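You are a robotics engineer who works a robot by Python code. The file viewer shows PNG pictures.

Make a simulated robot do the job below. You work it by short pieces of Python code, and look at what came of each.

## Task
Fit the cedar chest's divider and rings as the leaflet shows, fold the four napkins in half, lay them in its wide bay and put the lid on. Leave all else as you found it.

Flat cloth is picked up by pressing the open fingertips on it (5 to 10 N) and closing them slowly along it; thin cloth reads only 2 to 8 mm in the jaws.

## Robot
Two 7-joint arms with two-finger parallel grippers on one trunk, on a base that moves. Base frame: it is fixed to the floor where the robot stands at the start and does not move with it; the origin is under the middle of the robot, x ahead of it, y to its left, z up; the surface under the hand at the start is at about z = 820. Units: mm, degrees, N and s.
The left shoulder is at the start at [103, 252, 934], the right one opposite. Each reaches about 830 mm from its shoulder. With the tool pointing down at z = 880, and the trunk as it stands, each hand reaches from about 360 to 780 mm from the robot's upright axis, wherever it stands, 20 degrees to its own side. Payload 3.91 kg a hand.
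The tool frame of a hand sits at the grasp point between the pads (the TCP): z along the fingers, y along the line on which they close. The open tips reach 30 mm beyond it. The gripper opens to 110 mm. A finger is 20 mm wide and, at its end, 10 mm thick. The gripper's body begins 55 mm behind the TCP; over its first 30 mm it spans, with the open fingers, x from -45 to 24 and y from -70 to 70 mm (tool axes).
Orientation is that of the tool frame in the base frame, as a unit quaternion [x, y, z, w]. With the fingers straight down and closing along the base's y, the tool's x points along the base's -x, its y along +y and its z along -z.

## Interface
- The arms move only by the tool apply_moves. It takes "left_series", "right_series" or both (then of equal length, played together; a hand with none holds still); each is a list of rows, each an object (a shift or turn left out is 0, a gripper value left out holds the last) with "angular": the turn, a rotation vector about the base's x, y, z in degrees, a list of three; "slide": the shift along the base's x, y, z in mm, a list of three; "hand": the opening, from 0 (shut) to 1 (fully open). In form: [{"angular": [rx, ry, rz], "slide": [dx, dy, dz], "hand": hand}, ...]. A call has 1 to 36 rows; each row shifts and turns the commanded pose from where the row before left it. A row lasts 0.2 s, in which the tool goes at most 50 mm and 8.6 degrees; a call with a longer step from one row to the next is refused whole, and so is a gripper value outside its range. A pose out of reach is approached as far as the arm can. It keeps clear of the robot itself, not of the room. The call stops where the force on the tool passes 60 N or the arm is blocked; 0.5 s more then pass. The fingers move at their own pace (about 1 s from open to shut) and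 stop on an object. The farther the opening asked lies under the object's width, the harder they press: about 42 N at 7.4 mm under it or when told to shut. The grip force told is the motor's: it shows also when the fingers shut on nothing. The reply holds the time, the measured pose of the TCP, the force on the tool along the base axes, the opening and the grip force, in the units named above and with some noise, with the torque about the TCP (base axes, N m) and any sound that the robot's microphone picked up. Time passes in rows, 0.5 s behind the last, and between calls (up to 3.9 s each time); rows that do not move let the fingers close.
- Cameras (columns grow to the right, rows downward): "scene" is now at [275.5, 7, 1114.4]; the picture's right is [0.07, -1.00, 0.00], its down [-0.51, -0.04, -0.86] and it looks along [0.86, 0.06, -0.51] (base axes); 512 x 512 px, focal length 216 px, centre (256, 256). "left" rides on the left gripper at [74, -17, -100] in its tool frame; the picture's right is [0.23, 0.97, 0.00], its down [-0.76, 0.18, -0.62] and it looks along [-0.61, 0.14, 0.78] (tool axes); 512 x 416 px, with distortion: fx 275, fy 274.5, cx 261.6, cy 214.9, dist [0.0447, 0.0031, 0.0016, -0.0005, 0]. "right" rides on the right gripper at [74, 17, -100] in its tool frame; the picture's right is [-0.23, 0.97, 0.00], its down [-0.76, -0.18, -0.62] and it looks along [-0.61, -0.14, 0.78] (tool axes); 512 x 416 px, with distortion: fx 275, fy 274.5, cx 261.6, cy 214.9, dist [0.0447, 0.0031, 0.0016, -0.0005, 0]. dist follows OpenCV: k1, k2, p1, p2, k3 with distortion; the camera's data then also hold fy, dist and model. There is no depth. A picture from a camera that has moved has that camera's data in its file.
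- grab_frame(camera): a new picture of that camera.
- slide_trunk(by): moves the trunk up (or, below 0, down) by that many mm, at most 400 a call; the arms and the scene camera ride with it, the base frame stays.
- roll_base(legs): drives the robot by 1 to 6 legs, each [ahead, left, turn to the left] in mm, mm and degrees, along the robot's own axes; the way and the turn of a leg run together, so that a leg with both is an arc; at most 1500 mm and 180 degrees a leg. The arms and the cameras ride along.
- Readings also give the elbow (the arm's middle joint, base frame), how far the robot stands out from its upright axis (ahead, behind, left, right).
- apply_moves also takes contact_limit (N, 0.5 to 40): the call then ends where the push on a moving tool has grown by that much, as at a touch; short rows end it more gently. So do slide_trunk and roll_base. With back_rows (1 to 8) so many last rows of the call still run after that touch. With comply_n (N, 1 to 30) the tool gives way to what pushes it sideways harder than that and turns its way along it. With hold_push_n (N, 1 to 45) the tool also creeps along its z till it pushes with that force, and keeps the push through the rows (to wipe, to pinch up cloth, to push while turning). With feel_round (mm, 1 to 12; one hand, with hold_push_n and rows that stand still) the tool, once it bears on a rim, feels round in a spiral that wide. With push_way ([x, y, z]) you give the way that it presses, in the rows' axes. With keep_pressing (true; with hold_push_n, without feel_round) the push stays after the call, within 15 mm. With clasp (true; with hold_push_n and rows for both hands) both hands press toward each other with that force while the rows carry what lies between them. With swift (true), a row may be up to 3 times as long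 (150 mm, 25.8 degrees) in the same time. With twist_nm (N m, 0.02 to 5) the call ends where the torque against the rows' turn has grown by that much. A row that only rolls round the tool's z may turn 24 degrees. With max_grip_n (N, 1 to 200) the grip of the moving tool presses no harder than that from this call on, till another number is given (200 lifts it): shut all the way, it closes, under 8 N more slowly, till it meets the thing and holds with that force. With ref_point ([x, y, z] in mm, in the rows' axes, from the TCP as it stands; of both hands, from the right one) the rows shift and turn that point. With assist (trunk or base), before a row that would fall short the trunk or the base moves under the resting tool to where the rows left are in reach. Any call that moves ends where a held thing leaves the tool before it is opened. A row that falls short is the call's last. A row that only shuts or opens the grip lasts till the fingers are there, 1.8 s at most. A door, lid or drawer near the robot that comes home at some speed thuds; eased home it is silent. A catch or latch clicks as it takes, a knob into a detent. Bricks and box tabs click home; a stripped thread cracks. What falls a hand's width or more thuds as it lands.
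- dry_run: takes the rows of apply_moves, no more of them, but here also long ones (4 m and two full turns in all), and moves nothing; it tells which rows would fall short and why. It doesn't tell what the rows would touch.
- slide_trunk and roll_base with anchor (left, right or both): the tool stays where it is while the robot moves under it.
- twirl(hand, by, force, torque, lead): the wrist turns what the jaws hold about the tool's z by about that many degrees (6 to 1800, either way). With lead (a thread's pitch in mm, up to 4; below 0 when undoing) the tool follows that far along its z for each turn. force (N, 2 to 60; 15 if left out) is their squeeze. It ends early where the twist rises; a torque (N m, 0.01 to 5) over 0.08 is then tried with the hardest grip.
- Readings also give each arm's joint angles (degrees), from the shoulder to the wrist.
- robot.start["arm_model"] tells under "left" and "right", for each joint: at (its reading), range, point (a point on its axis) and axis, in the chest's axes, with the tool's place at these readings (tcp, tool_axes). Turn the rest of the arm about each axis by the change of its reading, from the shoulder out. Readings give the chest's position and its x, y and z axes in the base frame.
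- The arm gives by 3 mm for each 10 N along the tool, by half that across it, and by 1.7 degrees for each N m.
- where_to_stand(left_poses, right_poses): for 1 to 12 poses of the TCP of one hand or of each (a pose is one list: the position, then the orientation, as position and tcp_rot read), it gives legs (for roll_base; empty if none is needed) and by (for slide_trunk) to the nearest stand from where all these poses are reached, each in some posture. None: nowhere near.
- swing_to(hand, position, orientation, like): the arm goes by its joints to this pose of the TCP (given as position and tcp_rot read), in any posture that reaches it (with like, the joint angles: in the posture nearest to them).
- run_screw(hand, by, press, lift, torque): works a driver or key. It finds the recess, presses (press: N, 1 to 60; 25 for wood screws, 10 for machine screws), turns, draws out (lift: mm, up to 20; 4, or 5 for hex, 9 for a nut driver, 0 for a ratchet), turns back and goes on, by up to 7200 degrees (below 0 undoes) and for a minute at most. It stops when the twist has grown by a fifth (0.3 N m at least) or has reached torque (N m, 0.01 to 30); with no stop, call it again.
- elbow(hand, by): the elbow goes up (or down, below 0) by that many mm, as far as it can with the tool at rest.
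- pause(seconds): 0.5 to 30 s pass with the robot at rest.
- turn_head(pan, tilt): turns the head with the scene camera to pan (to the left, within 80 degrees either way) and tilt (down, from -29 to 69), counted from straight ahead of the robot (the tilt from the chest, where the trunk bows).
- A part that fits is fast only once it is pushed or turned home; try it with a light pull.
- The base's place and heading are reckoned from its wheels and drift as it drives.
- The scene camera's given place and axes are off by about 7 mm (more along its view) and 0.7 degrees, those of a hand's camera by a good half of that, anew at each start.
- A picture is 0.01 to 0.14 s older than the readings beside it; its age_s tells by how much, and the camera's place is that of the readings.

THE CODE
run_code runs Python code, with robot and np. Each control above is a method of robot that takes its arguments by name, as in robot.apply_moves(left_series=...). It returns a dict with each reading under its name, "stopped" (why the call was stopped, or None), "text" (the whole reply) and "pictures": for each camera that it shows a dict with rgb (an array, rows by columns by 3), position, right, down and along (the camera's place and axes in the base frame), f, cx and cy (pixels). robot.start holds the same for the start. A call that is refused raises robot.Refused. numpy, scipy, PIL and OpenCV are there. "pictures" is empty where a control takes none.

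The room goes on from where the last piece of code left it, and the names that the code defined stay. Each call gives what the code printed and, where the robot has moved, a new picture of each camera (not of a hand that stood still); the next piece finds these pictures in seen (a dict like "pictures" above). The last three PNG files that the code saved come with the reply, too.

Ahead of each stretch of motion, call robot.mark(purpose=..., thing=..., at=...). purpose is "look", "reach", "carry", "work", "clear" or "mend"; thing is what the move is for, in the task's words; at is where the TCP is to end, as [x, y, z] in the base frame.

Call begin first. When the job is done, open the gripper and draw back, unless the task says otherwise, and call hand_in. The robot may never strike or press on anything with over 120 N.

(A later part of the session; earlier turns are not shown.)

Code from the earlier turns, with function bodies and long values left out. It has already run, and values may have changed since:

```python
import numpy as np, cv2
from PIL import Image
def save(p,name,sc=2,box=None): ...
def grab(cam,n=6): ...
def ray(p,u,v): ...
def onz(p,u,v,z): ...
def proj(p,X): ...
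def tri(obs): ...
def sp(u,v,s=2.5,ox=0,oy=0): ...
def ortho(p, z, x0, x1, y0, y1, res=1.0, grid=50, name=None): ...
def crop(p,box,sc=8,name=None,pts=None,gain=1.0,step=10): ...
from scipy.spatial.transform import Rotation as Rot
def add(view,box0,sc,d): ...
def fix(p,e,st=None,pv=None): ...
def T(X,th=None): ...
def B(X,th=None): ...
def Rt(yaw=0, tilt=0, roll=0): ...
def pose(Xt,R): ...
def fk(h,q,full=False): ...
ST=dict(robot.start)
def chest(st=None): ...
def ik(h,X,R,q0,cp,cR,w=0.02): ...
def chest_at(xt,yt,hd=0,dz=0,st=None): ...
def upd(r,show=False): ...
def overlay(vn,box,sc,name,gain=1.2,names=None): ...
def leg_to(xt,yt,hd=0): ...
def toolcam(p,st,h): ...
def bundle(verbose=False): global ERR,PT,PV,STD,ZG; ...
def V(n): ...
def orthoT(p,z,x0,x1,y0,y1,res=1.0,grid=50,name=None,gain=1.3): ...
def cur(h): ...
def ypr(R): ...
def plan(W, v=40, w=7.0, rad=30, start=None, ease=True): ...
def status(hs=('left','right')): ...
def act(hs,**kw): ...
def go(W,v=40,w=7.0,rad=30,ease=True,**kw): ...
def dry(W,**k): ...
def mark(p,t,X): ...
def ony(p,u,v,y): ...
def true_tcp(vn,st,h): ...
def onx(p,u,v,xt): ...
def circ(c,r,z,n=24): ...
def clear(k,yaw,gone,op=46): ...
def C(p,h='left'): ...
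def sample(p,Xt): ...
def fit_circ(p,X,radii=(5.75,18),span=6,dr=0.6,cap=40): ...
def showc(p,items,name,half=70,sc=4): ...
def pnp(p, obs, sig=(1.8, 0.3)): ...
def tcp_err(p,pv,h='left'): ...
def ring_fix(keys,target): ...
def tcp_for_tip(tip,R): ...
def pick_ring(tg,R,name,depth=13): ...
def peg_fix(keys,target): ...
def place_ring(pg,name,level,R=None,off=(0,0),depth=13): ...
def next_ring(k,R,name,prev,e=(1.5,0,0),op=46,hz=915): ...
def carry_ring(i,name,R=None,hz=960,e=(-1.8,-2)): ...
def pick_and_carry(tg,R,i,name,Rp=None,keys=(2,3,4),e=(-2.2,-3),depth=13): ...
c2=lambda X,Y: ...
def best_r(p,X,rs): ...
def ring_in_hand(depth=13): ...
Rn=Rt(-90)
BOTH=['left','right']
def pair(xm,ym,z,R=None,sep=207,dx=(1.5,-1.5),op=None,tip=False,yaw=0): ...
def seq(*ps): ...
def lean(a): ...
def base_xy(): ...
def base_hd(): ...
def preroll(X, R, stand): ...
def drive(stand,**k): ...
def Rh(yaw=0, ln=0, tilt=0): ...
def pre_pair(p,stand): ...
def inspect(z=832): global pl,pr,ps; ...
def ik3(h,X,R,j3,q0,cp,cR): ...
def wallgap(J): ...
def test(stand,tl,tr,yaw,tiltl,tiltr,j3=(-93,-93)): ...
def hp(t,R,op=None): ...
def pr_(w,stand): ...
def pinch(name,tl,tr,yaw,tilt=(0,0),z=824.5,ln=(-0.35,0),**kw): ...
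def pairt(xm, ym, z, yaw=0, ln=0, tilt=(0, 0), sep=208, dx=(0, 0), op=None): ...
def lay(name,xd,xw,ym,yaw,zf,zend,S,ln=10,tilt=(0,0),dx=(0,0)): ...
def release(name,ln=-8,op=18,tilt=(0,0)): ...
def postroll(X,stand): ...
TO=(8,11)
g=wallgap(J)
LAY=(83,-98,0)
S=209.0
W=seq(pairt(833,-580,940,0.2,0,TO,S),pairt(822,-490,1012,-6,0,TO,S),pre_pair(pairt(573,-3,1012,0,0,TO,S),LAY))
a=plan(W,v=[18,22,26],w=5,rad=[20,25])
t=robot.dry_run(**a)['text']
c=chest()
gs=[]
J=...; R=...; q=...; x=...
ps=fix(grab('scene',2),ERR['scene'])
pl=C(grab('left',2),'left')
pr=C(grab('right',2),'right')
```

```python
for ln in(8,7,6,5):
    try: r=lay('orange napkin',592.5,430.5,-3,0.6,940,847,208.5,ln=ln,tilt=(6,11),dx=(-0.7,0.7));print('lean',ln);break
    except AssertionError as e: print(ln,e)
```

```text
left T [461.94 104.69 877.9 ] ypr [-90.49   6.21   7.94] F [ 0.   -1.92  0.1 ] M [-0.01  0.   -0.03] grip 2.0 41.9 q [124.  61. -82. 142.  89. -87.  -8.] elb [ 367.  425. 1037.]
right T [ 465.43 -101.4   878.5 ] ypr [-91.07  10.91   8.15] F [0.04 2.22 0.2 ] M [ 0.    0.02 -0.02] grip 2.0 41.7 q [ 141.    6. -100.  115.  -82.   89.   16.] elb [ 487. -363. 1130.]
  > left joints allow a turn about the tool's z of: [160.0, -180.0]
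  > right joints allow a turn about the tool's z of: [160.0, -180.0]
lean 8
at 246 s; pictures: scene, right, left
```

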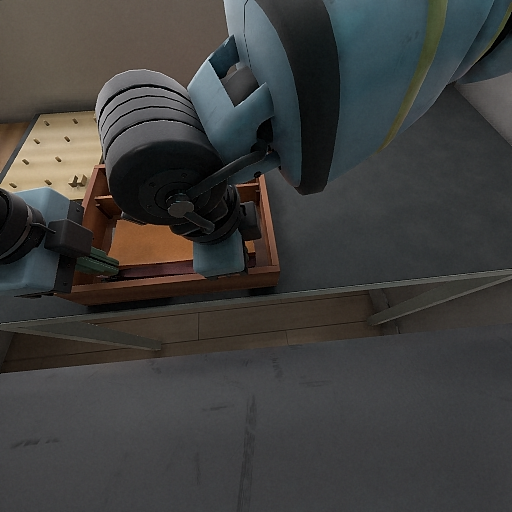

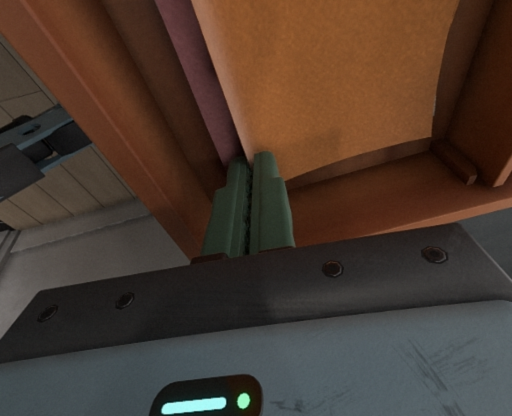

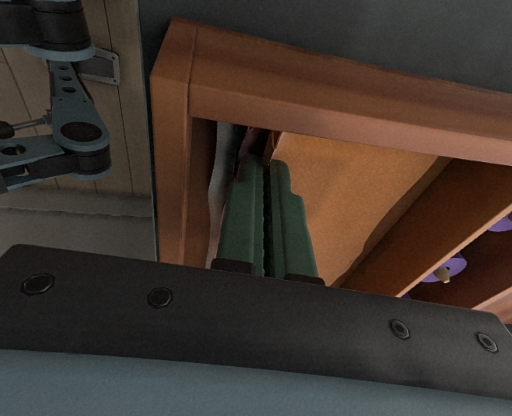

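```python
r=release('orange napkin',tilt=(3,6));inspect(838)
```

```text
left T [461.84 104.71 877.6 ] ypr [-90.48   6.12   7.86] F [-0.23 -0.17  0.1 ] M [ 0.03 -0.02  0.  ] grip 17.9 0.2 q [124.  61. -82. 142.  89. -87.  -8.] elb [ 367.  425. 1037.]
right T [ 465.52 -101.52  878.5 ] ypr [-91.13  10.9    8.  ] F [0.06 0.4  0.2 ] M [-0.04  0.01 -0.01] grip 17.9 0.1 q [ 141.    6. -100.  115.  -82.   89.   16.] elb [ 487. -363. 1130.]
  > left_mean force: [-0.07, -0.82, 0.1]
  > right_mean force: [-0.11, 1.17, 0.2]
  > left joints allow a turn about the tool's z of: [160.0, -180.0]
  > right joints allow a turn about the tool's z of: [160.0, -180.0]
left T [486.32 104.64 955.8 ] ypr [-89.91   3.01   2.12] F [-0.23 -0.17 -0.1 ] M [ 0.03 -0.03  0.  ] grip 17.9 0.1 q [133.  54. -78. 130. 105. -98. -12.] elb [ 392.  403. 1076.]
right T [ 490.28 -101.74  956.7 ] ypr [-90.21   5.79   2.41] F [-0.15  0.33  0.3 ] M [-0.05 -0.01  0.  ] grip 17.9 0.0 q [144.  11. -90. 107. -72.  94.   5.] elb [ 478. -392. 1149.]
  > left joints allow a turn about the tool's z of: [160.0, -190.0]
  > right joints allow a turn about the tool's z of: [170.0, -180.0]
at 248 s; pictures: scene, right, left, a.png, b.png, c.png
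```

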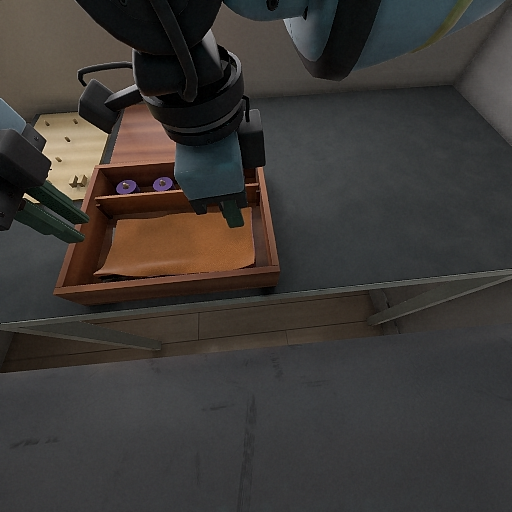

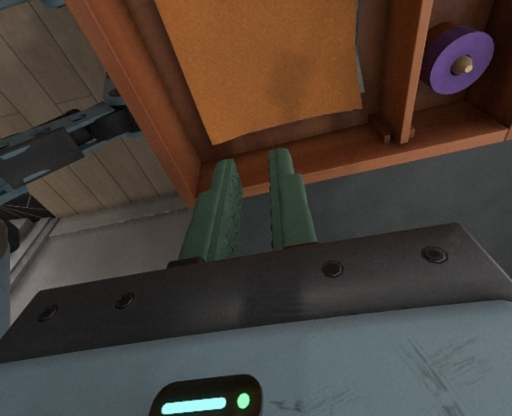

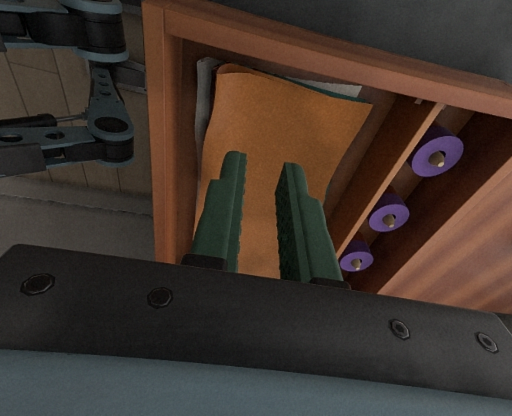

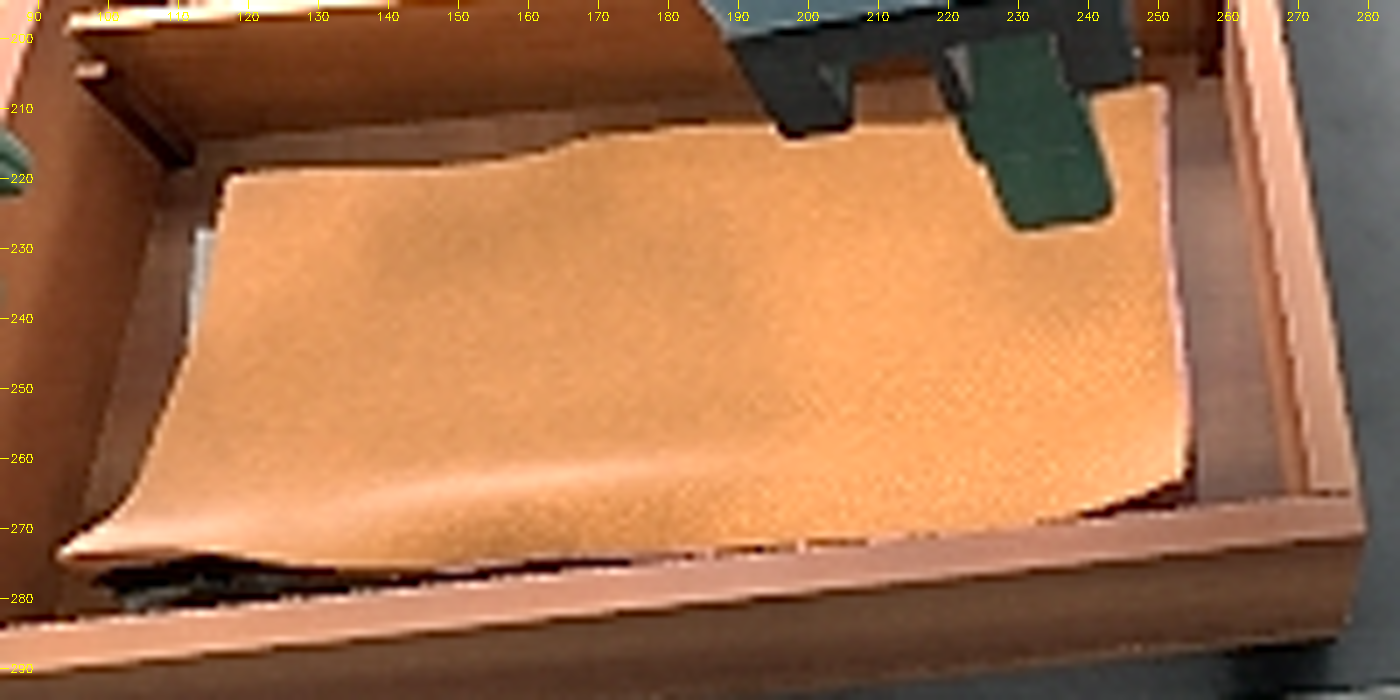

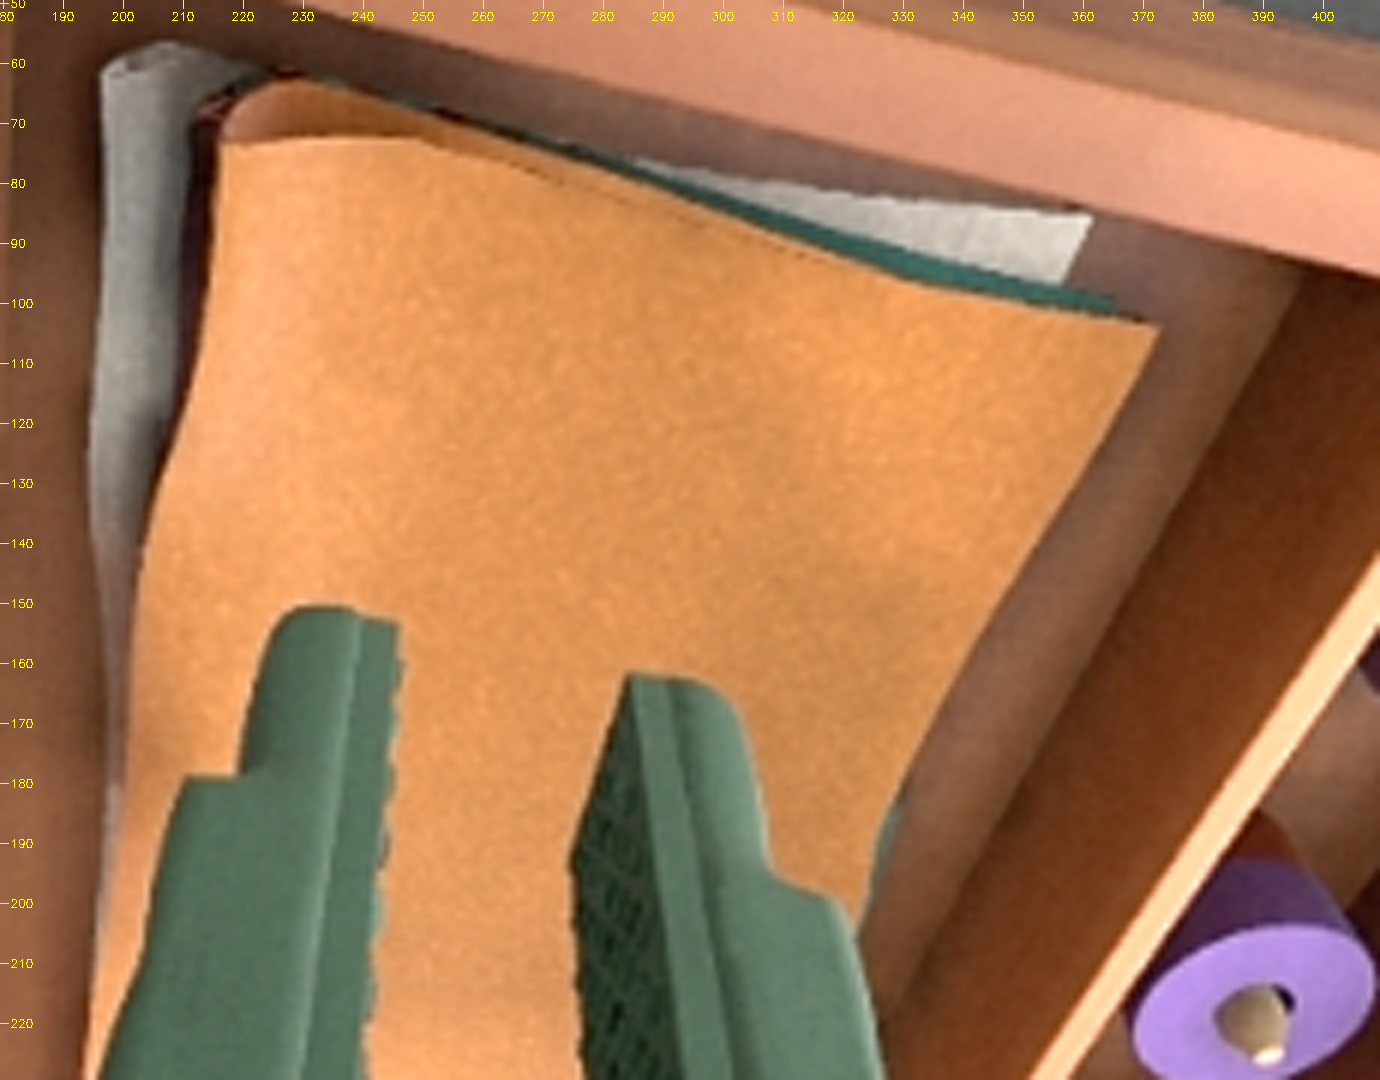

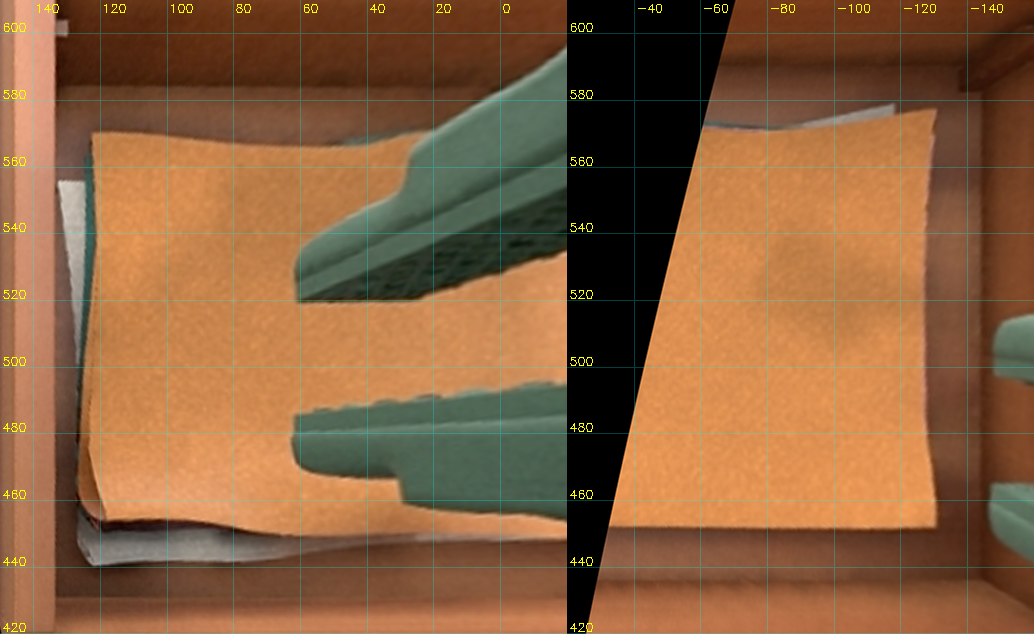

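```python
X,res=tri([(pl,*sp(220,143,6,180,50)),(ps,*sp(58,553,7,85,195))]);print('high corner',T(X),res)
RK=Rt(0.8,20);KN=np.array([837,13,860.])
hov=tcp_for_tip([838,13,892],RK);gr=tcp_for_tip([843,13,840],RK)
W={'left':[(hov,RK,52)],'right':[([540,-300,975],Rn,None)]}
Wt={'left':W['left']+[(gr,RK),(gr+[-5,0,78],RK),(gr+[-292,-16,78],RK),(gr+[-292,-16,58],RK)],'right':W['right']*5}
t=robot.dry_run(**plan(Wt,v=45,w=8,rad=0))['text'];print(t);assert 'every row' in t
mark('reach','lid',hov)
xl=cur('left')[0];xr=cur('right')[0]
W={'left':[([690,70,960],Rt(-38,11),52),(hov,RK,52)],'right':[([535,-280,973],Rn,None),([540,-300,975],Rn,None)]}
r=go(W,v=38,w=8,rad=60)
ps=fix(grab('scene',5),ERR['scene']);pl=C(grab('left',5),'left')
crop(pl,(0,0,512,300),2.7,'a.png',gain=1.5,step=20);crop(ps,(40,90,300,310),5,'b.png',gain=1.6);
```

```text
high corner [455.51 123.47 856.51] [array([0.6, 0.5]), array([-0.2,  0.2])]
every row is in reach
left T [827.87  13.54 920.  ] ypr [ 0.63 19.89  0.32] F [-0.54 -0.22 -0.1 ] M [ 0.02 -0.07  0.  ] grip 51.8 0.0 q [129.  10. -88.  48.  79. -80.  39.] elb [ 504.  178. 1069.]
right T [ 539.85 -299.23  975.  ] ypr [-90.1    0.15  -0.17] F [-0.02  0.51  0.3 ] M [-0.07 -0.01 -0.01] grip 17.9 0.1 q [142.  46. -90. 114. -72.  97. -21.] elb [ 404. -572. 1119.]
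  > left joints allow a turn about the tool's z of: [210.0, -130.0]
  > right joints allow a turn about the tool's z of: [200.0, -150.0]
at 251 s; pictures: scene, right, left, a.png, b.png
```

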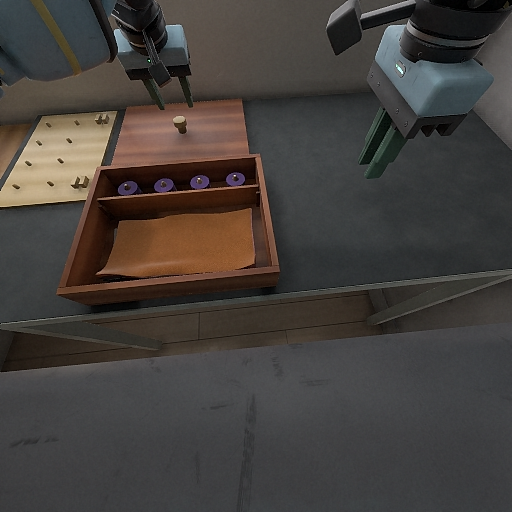

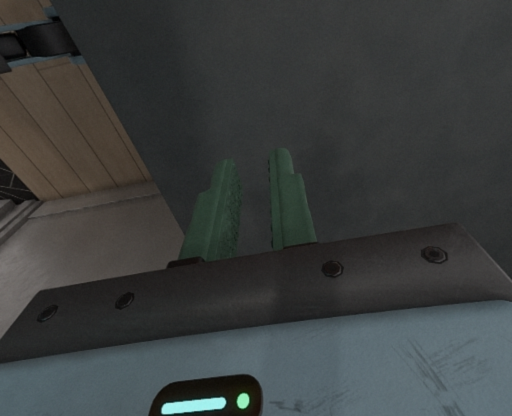

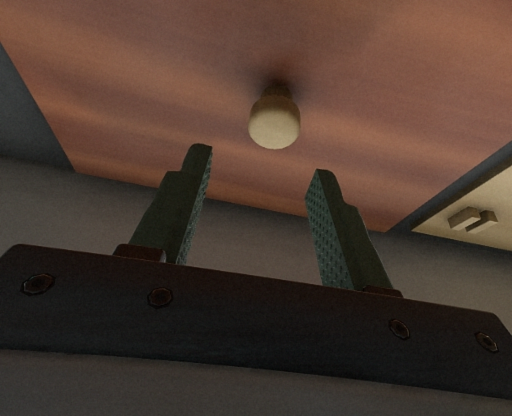

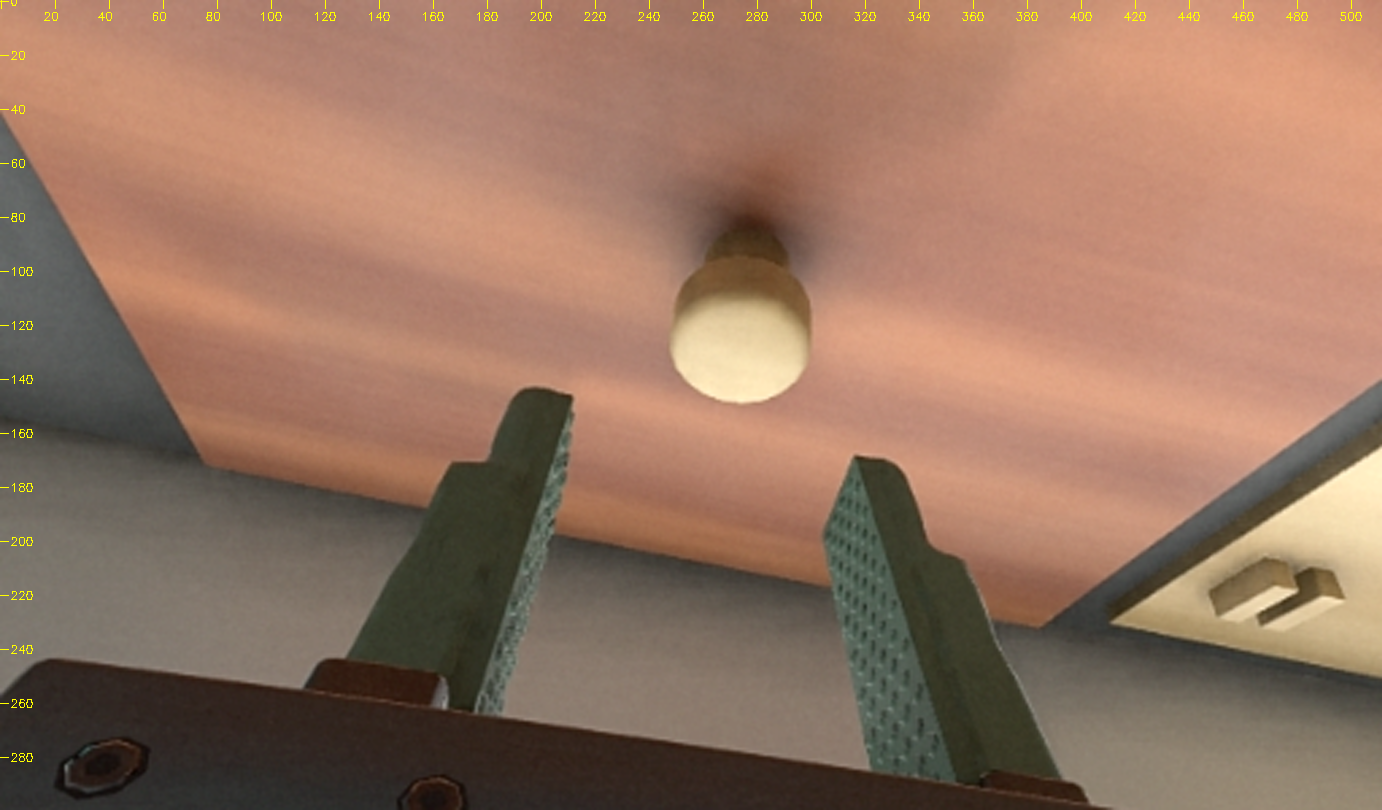

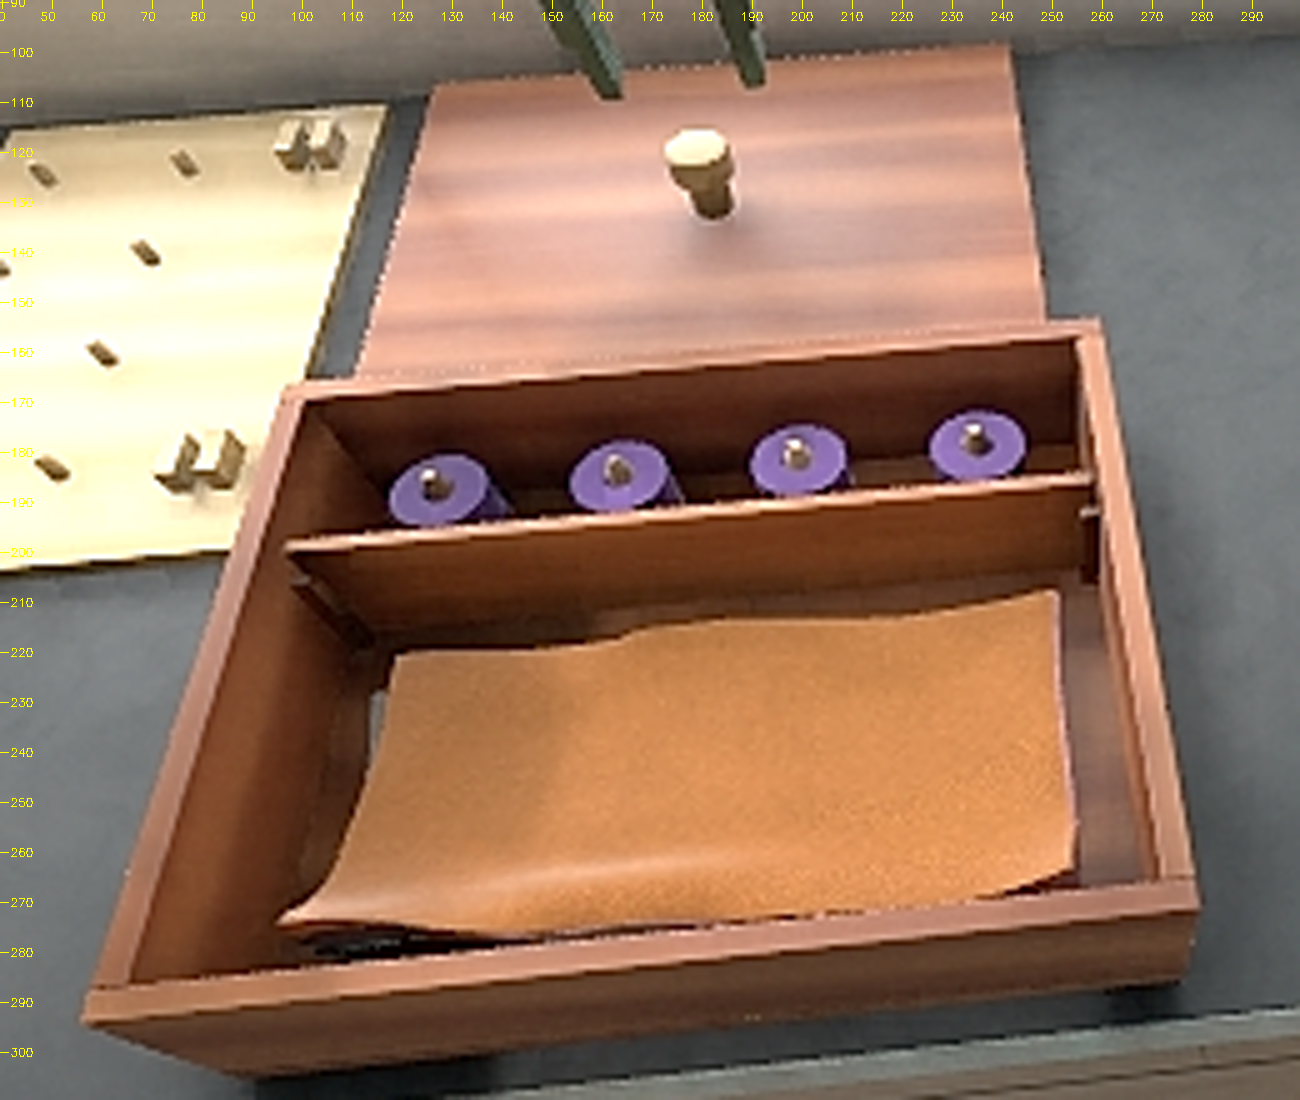

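```python
Image.fromarray(np.hstack([orthoT(ps,878,400,700,-180,180,0.45,20),orthoT(ps,827,690,990,-180,190,0.45,20)])).save('a.png')
print({k:v for k,v in ps.items() if k!='rgb'},ST['robot x, y, heading'],ST['chest position'],ST['head pan, tilt'])
fs=[robot.grab_frame(camera='scene')['pictures']['scene'] for i in range(2)]
Image.fromarray(np.hstack([crop(f,(40,150,140,310),5,gain=1.6) for f in fs])).save('b.png')
for n,q_ in(('FR',(205,465)),('FL',(1042,627))): print(n,[T(onz(pl,*sp(*q_,2.7),z)) for z in(827,830)])
for z in(857,860,863): print('knob',fit_circ(pl,[838,17,z],radii=(13,),span=8,dr=0.6))
```

```text
{'position': array([ 319.66,  -65.58, 1164.67]), 'right': array([ 0.05, -1.  , -0.01]), 'down': array([-0.89, -0.04, -0.45]), 'along': array([ 0.45,  0.03, -0.89]), 'f': 215.8, 'cx': 256.0, 'cy': 256.0, 'age_s': 0.038} [105.7, -79.8, 8.1] [166.3, -75.0, 1050.1] [-5.1, 63.7]
FR [array([ 968.23, -139.96,  827.  ]), array([ 963.65, -137.36,  830.  ])]
FL [array([973.81, 185.07, 827.  ]), array([969.12, 181.44, 830.  ])]
knob (array([841.6,  19.2, 857. ]), 5.4710031579501175)
knob (array([838.7,  18.2, 860. ]), 6.172337650372161)
knob (array([835.7,  17.5, 863. ]), 6.7993507948782295)
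at 251 s; pictures: a.png, b.png
```

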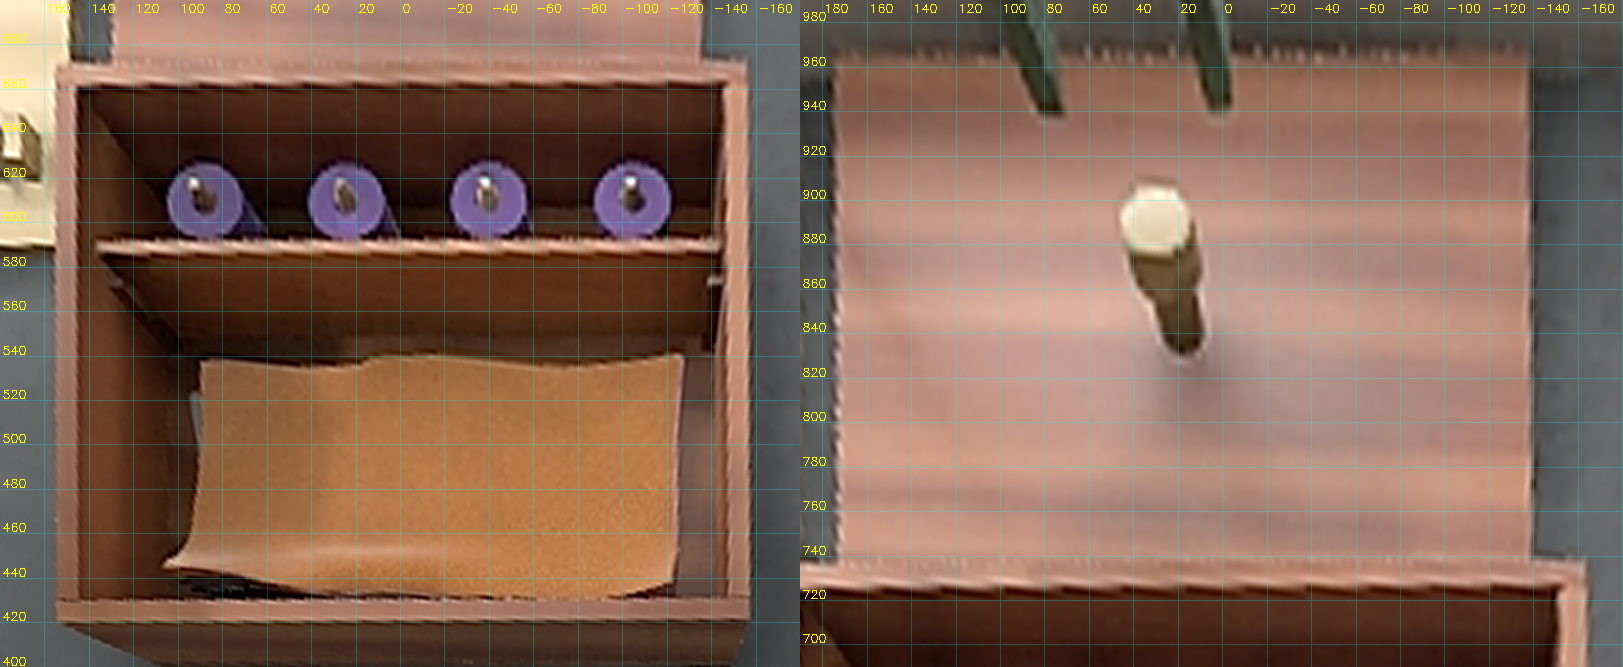

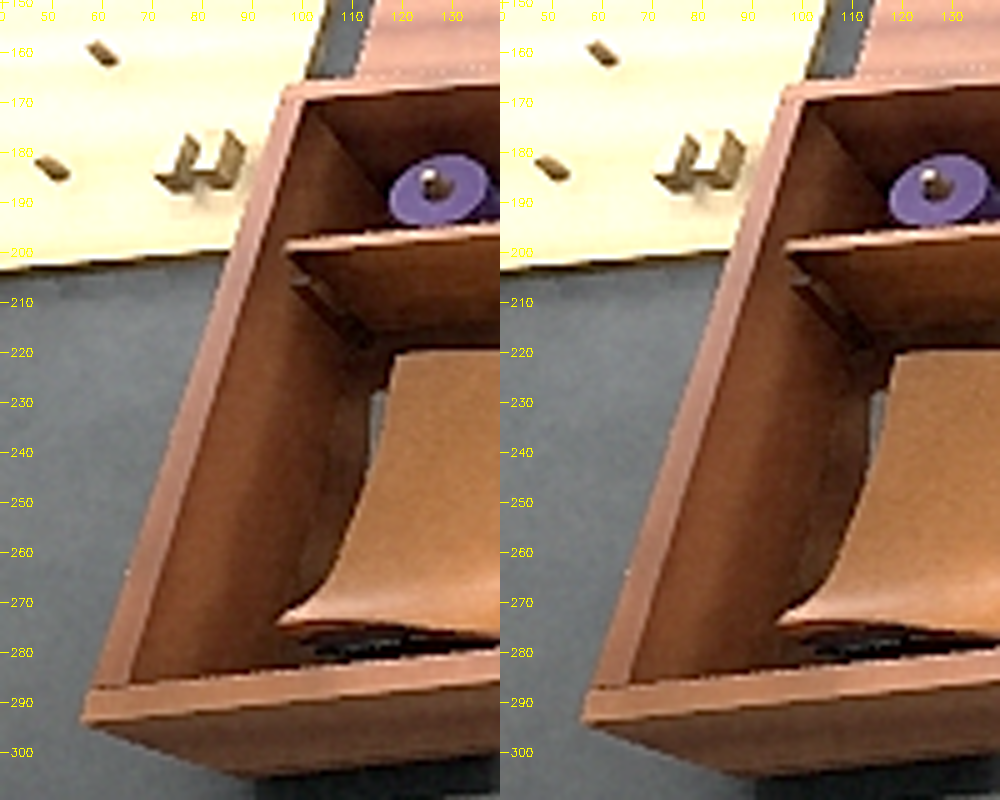

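```python
status()
pl=grab('left',1) if False else None
```

```text
left T [827.87  13.54 920.  ] ypr [ 0.63 19.89  0.32] F [-0.54 -0.22 -0.1 ] M [ 0.02 -0.07  0.  ] grip 51.8 0.0 q [129.  10. -88.  48.  79. -80.  39.] elb [ 504.  178. 1069.]
right T [ 539.85 -299.23  975.  ] ypr [-90.1    0.15  -0.17] F [-0.02  0.51  0.3 ] M [-0.07 -0.01 -0.01] grip 17.9 0.1 q [142.  46. -90. 114. -72.  97. -21.] elb [ 404. -572. 1119.]
at 251 s; pictures: none, as the robot has not moved
```

```python
pl=C(grab('left',6),'left'); ps=fix(grab('scene',8),ERR['scene'])
Image.fromarray(pl['rgb']).resize((1024,832),Image.BICUBIC).save('a.png')
Image.fromarray(ps['rgb']).resize((1024,1024),Image.BICUBIC).save('b.png')
```

```text
at 251 s; pictures: a.png, b.png
```

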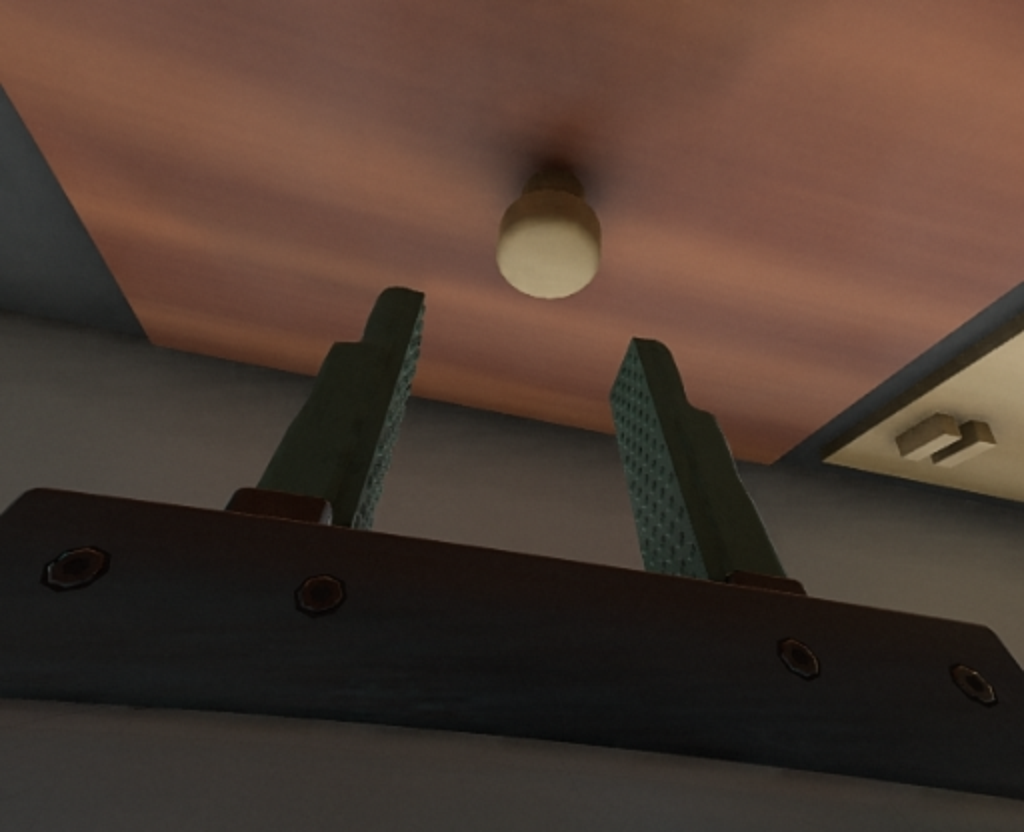

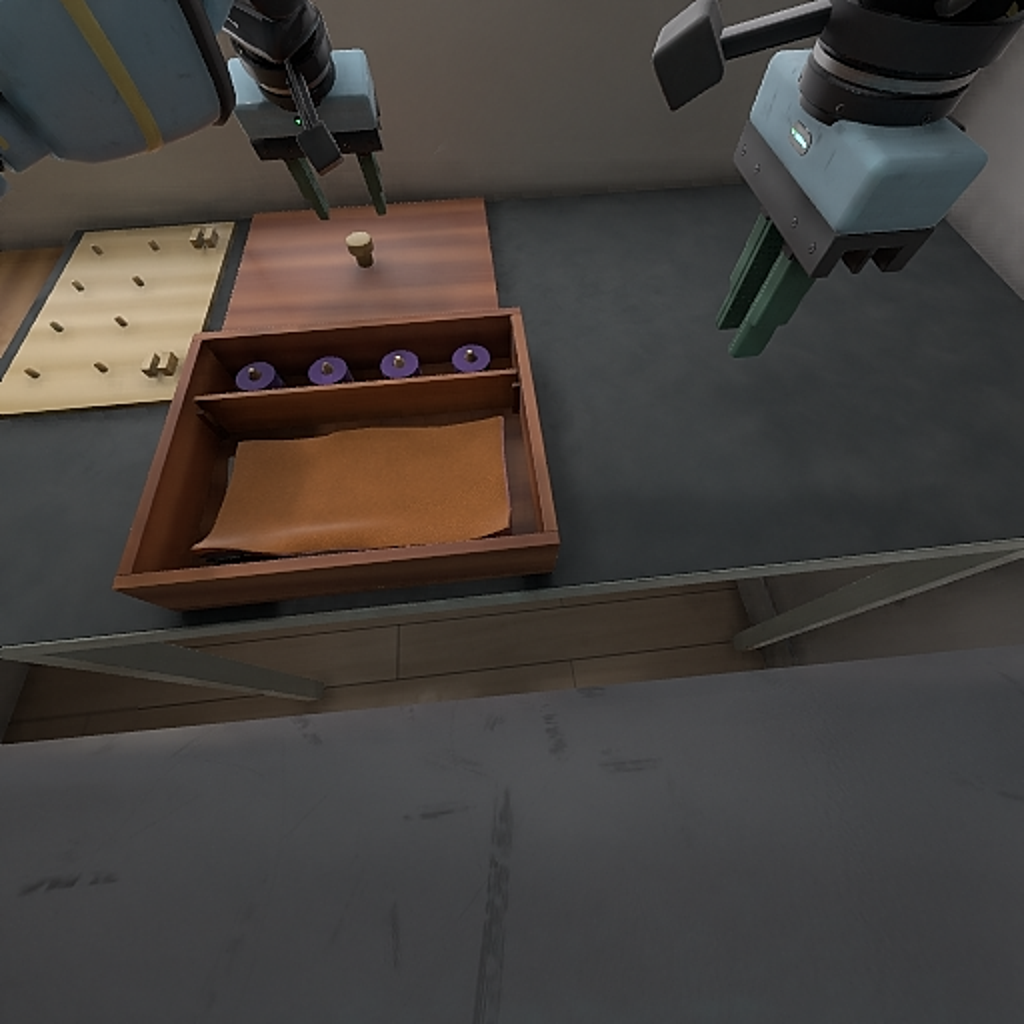

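```python
gr=tcp_for_tip([840.8,17.6,842.5],RK); print(gr)
mark('reach','lid',gr)
r=go({'left':[(gr,RK,None)]},v=20)
r=act(['left'],left_series=[{'hand':0.0}])
pl=C(grab('left',4),'left'); Image.fromarray(pl['rgb']).resize((1024,832),Image.BICUBIC).save('a.png')
```

```text
[830.54  17.46 870.69]
left T [830.68  16.64 871.3 ] ypr [ 0.62 19.85 -0.26] F [-0.24 -0.27  0.1 ] M [ 0.03 -0.03  0.01] grip 51.8 0.1 q [124.  11. -88.  48.  77. -76.  40.] elb [ 506.  182. 1042.]
  > left joints allow a turn about the tool's z of: [210.0, -130.0]
left T [830.71  16.84 871.  ] ypr [ 1.2  19.87 -0.25] F [-0.1   0.02  0.4 ] M [ 0.04 -0.02  0.  ] grip 29.1 41.4 q [124.  11. -88.  48.  76. -76.  40.] elb [ 506.  181. 1042.]
  > left_mean force: [-0.21, -0.28, 0.24]
  > right_mean force: [-0.03, 0.48, 0.28]
  > left joints allow a turn about the tool's z of: [210.0, -130.0]
at 253 s; pictures: scene, left, a.png
```

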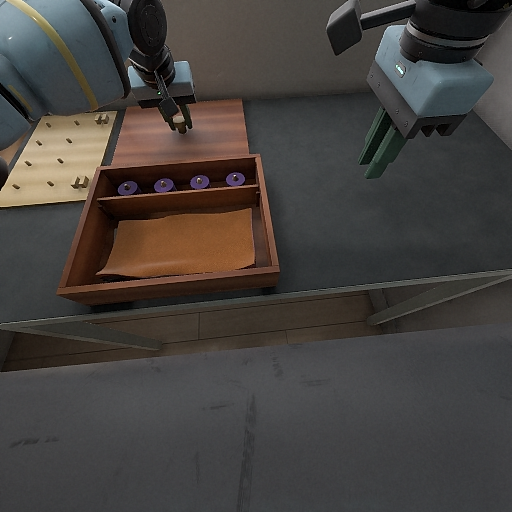

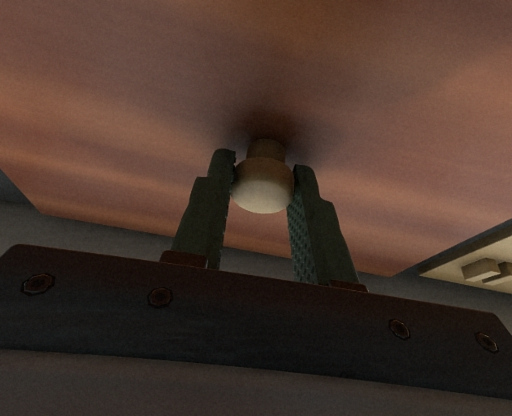

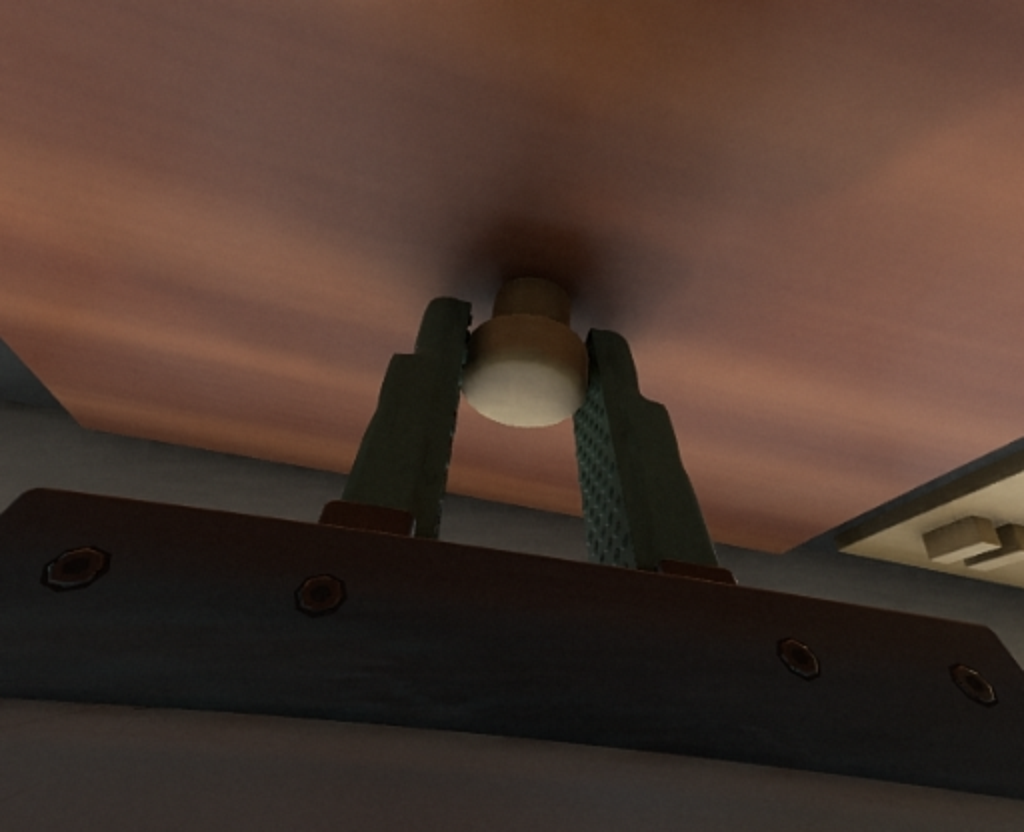

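```python
X,R=cur('left')
for z in (850,854,858,862):
    c=onz(pl,262,194,z)
    b,s=fit_circ(pl,c,radii=(15,),span=6)
    b2,s2=fit_circ(pl,c,radii=(13,),span=6)
    print(z,T(b).round(1),round(s,2),R.inv().apply(b-B(X)).round(1),'| r13',T(b2).round(1),round(s2,2))
# finger outlines
pts=[]
for sy in(-1,1):
    for x in(-10,10):
        for z in(30,10):
            pts.append(B(X)+R.apply([x,sy*14.6,z]))
crop(pl,(190,120,340,260),7,'a.png',pts=proj(pl,pts),gain=1.8)
```

```text
850 [852.6  25.4 850. ] 2.73 [-13.7   8.2  27.2] | r13 [850.3  26.  850. ] 3.34
854 [845.4  23.9 854. ] 3.62 [-8.2  6.9 21. ] | r13 [843.7  22.2 854. ] 3.91
858 [840.5  17.7 858. ] 3.61 [-4.8  0.7 15.6] | r13 [838.6  15.8 858. ] 3.86
862 [834.3  11.9 862. ] 3.61 [-0.2 -5.   9.7] | r13 [833.2   9.8 862. ] 3.84
at 253 s; pictures: a.png
```

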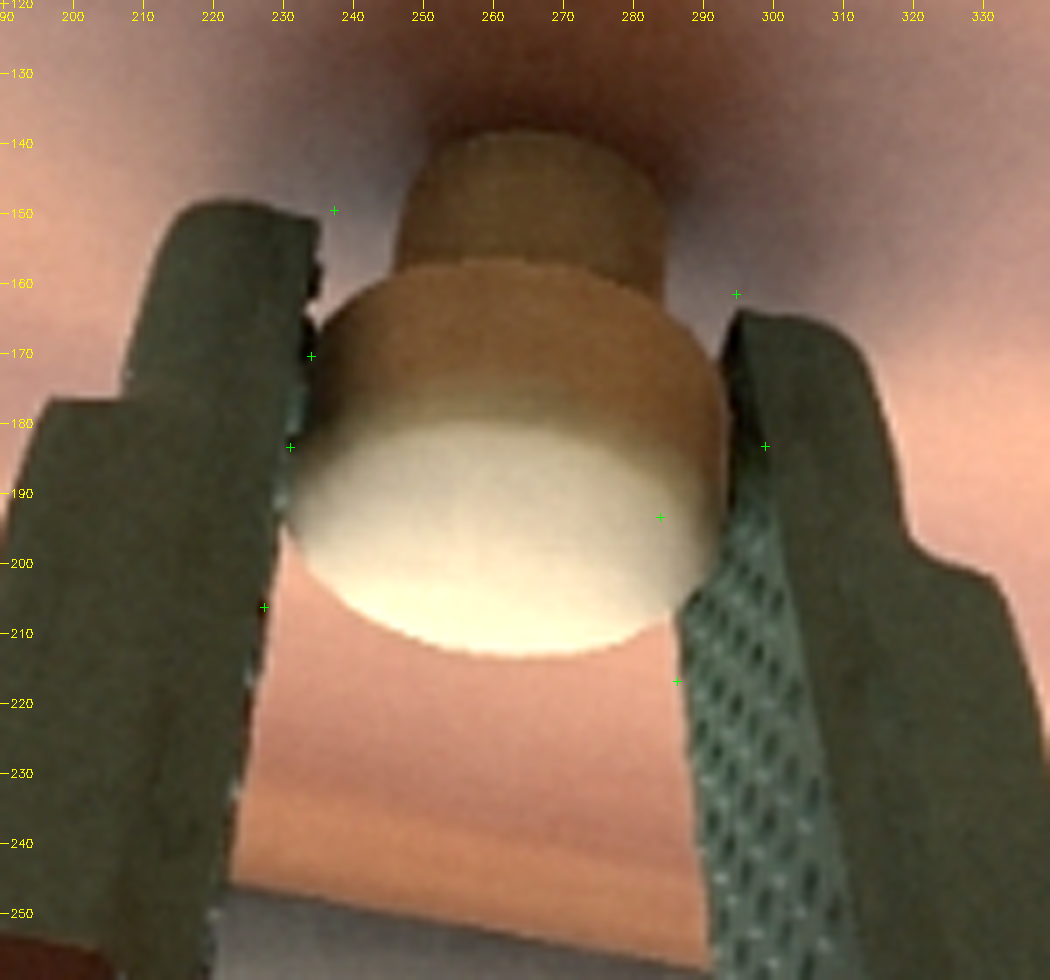

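```python
from scipy.optimize import least_squares
bot=[(237,166),(245,160),(260,156.5),(275,159),(285,163.5),(292,170)]
top=[(232,197),(238,204),(245,208.7),(264,213),(276,211),(285,207)]
stem=[(250,145),(256,140.3),(265,138.2),(275,140.3),(282,146)]
def res(q):
    x,y,zb,zt,zs,rs=q;o=[]
    for P,z,r_ in((bot,zb,15),(top,zt,14),(stem,zs,rs)):
        for u,v in P:
            w=T(onz(pl,u,v,z));o.append(np.hypot(w[0]-x,w[1]-y)-r_)
    return o
s=least_squares(res,[838,17,848,858,830,10]);print(s.x.round(1),np.round(s.fun,2))
for z in s.x[2:5]: print(R.inv().apply(B([s.x[0],s.x[1],z])-B(X)).round(1))
```

```text
[837.1  17.3 849.1 860.5 831.3   9.3] [-0.28 -0.15  0.13 -0.08  0.08  0.25  0.31 -0.1   0.15  0.31 -0.34 -0.32
 -0.01 -0.14  0.02  0.07  0.07]
[ 1.4  0.4 22.8]
[-2.5  0.4 12. ]
[ 7.5  0.5 39.5]
at 253 s; pictures: none, as the robot has not moved
```

```python
G0,RG=cur('left'); G0=G0.copy()
F0=np.array(ST['left_force']) if 'left_force' in ST else None
pl0=pl
mark('carry','lid',G0+[-291.5,-19.5,61])
r=go({'left':[(G0+[0,0,60],RG,None),(G0+[-15,-1,88],RG,None)]},v=[22,28],rad=20)
pl=C(grab('left',4),'left'); ps=fix(grab('scene',8),ERR['scene'])
Image.fromarray(pl['rgb']).resize((1024,832),Image.BICUBIC).save('a.png')
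Image.fromarray(ps['rgb']).resize((1024,1024),Image.BICUBIC).save('b.png')
```

```text
left T [816.   16.  958.8] ypr [ 1.22 19.75 -0.36] F [ 0.05 -0.31 -4.8 ] M [ 0.03  0.03 -0.01] grip 29.1 42.1 q [131.  12. -84.  52.  78. -85.  41.] elb [ 502.  189. 1083.]
  > left joints allow a turn about the tool's z of: [210.0, -130.0]
at 255 s; pictures: scene, left, a.png, b.png
```

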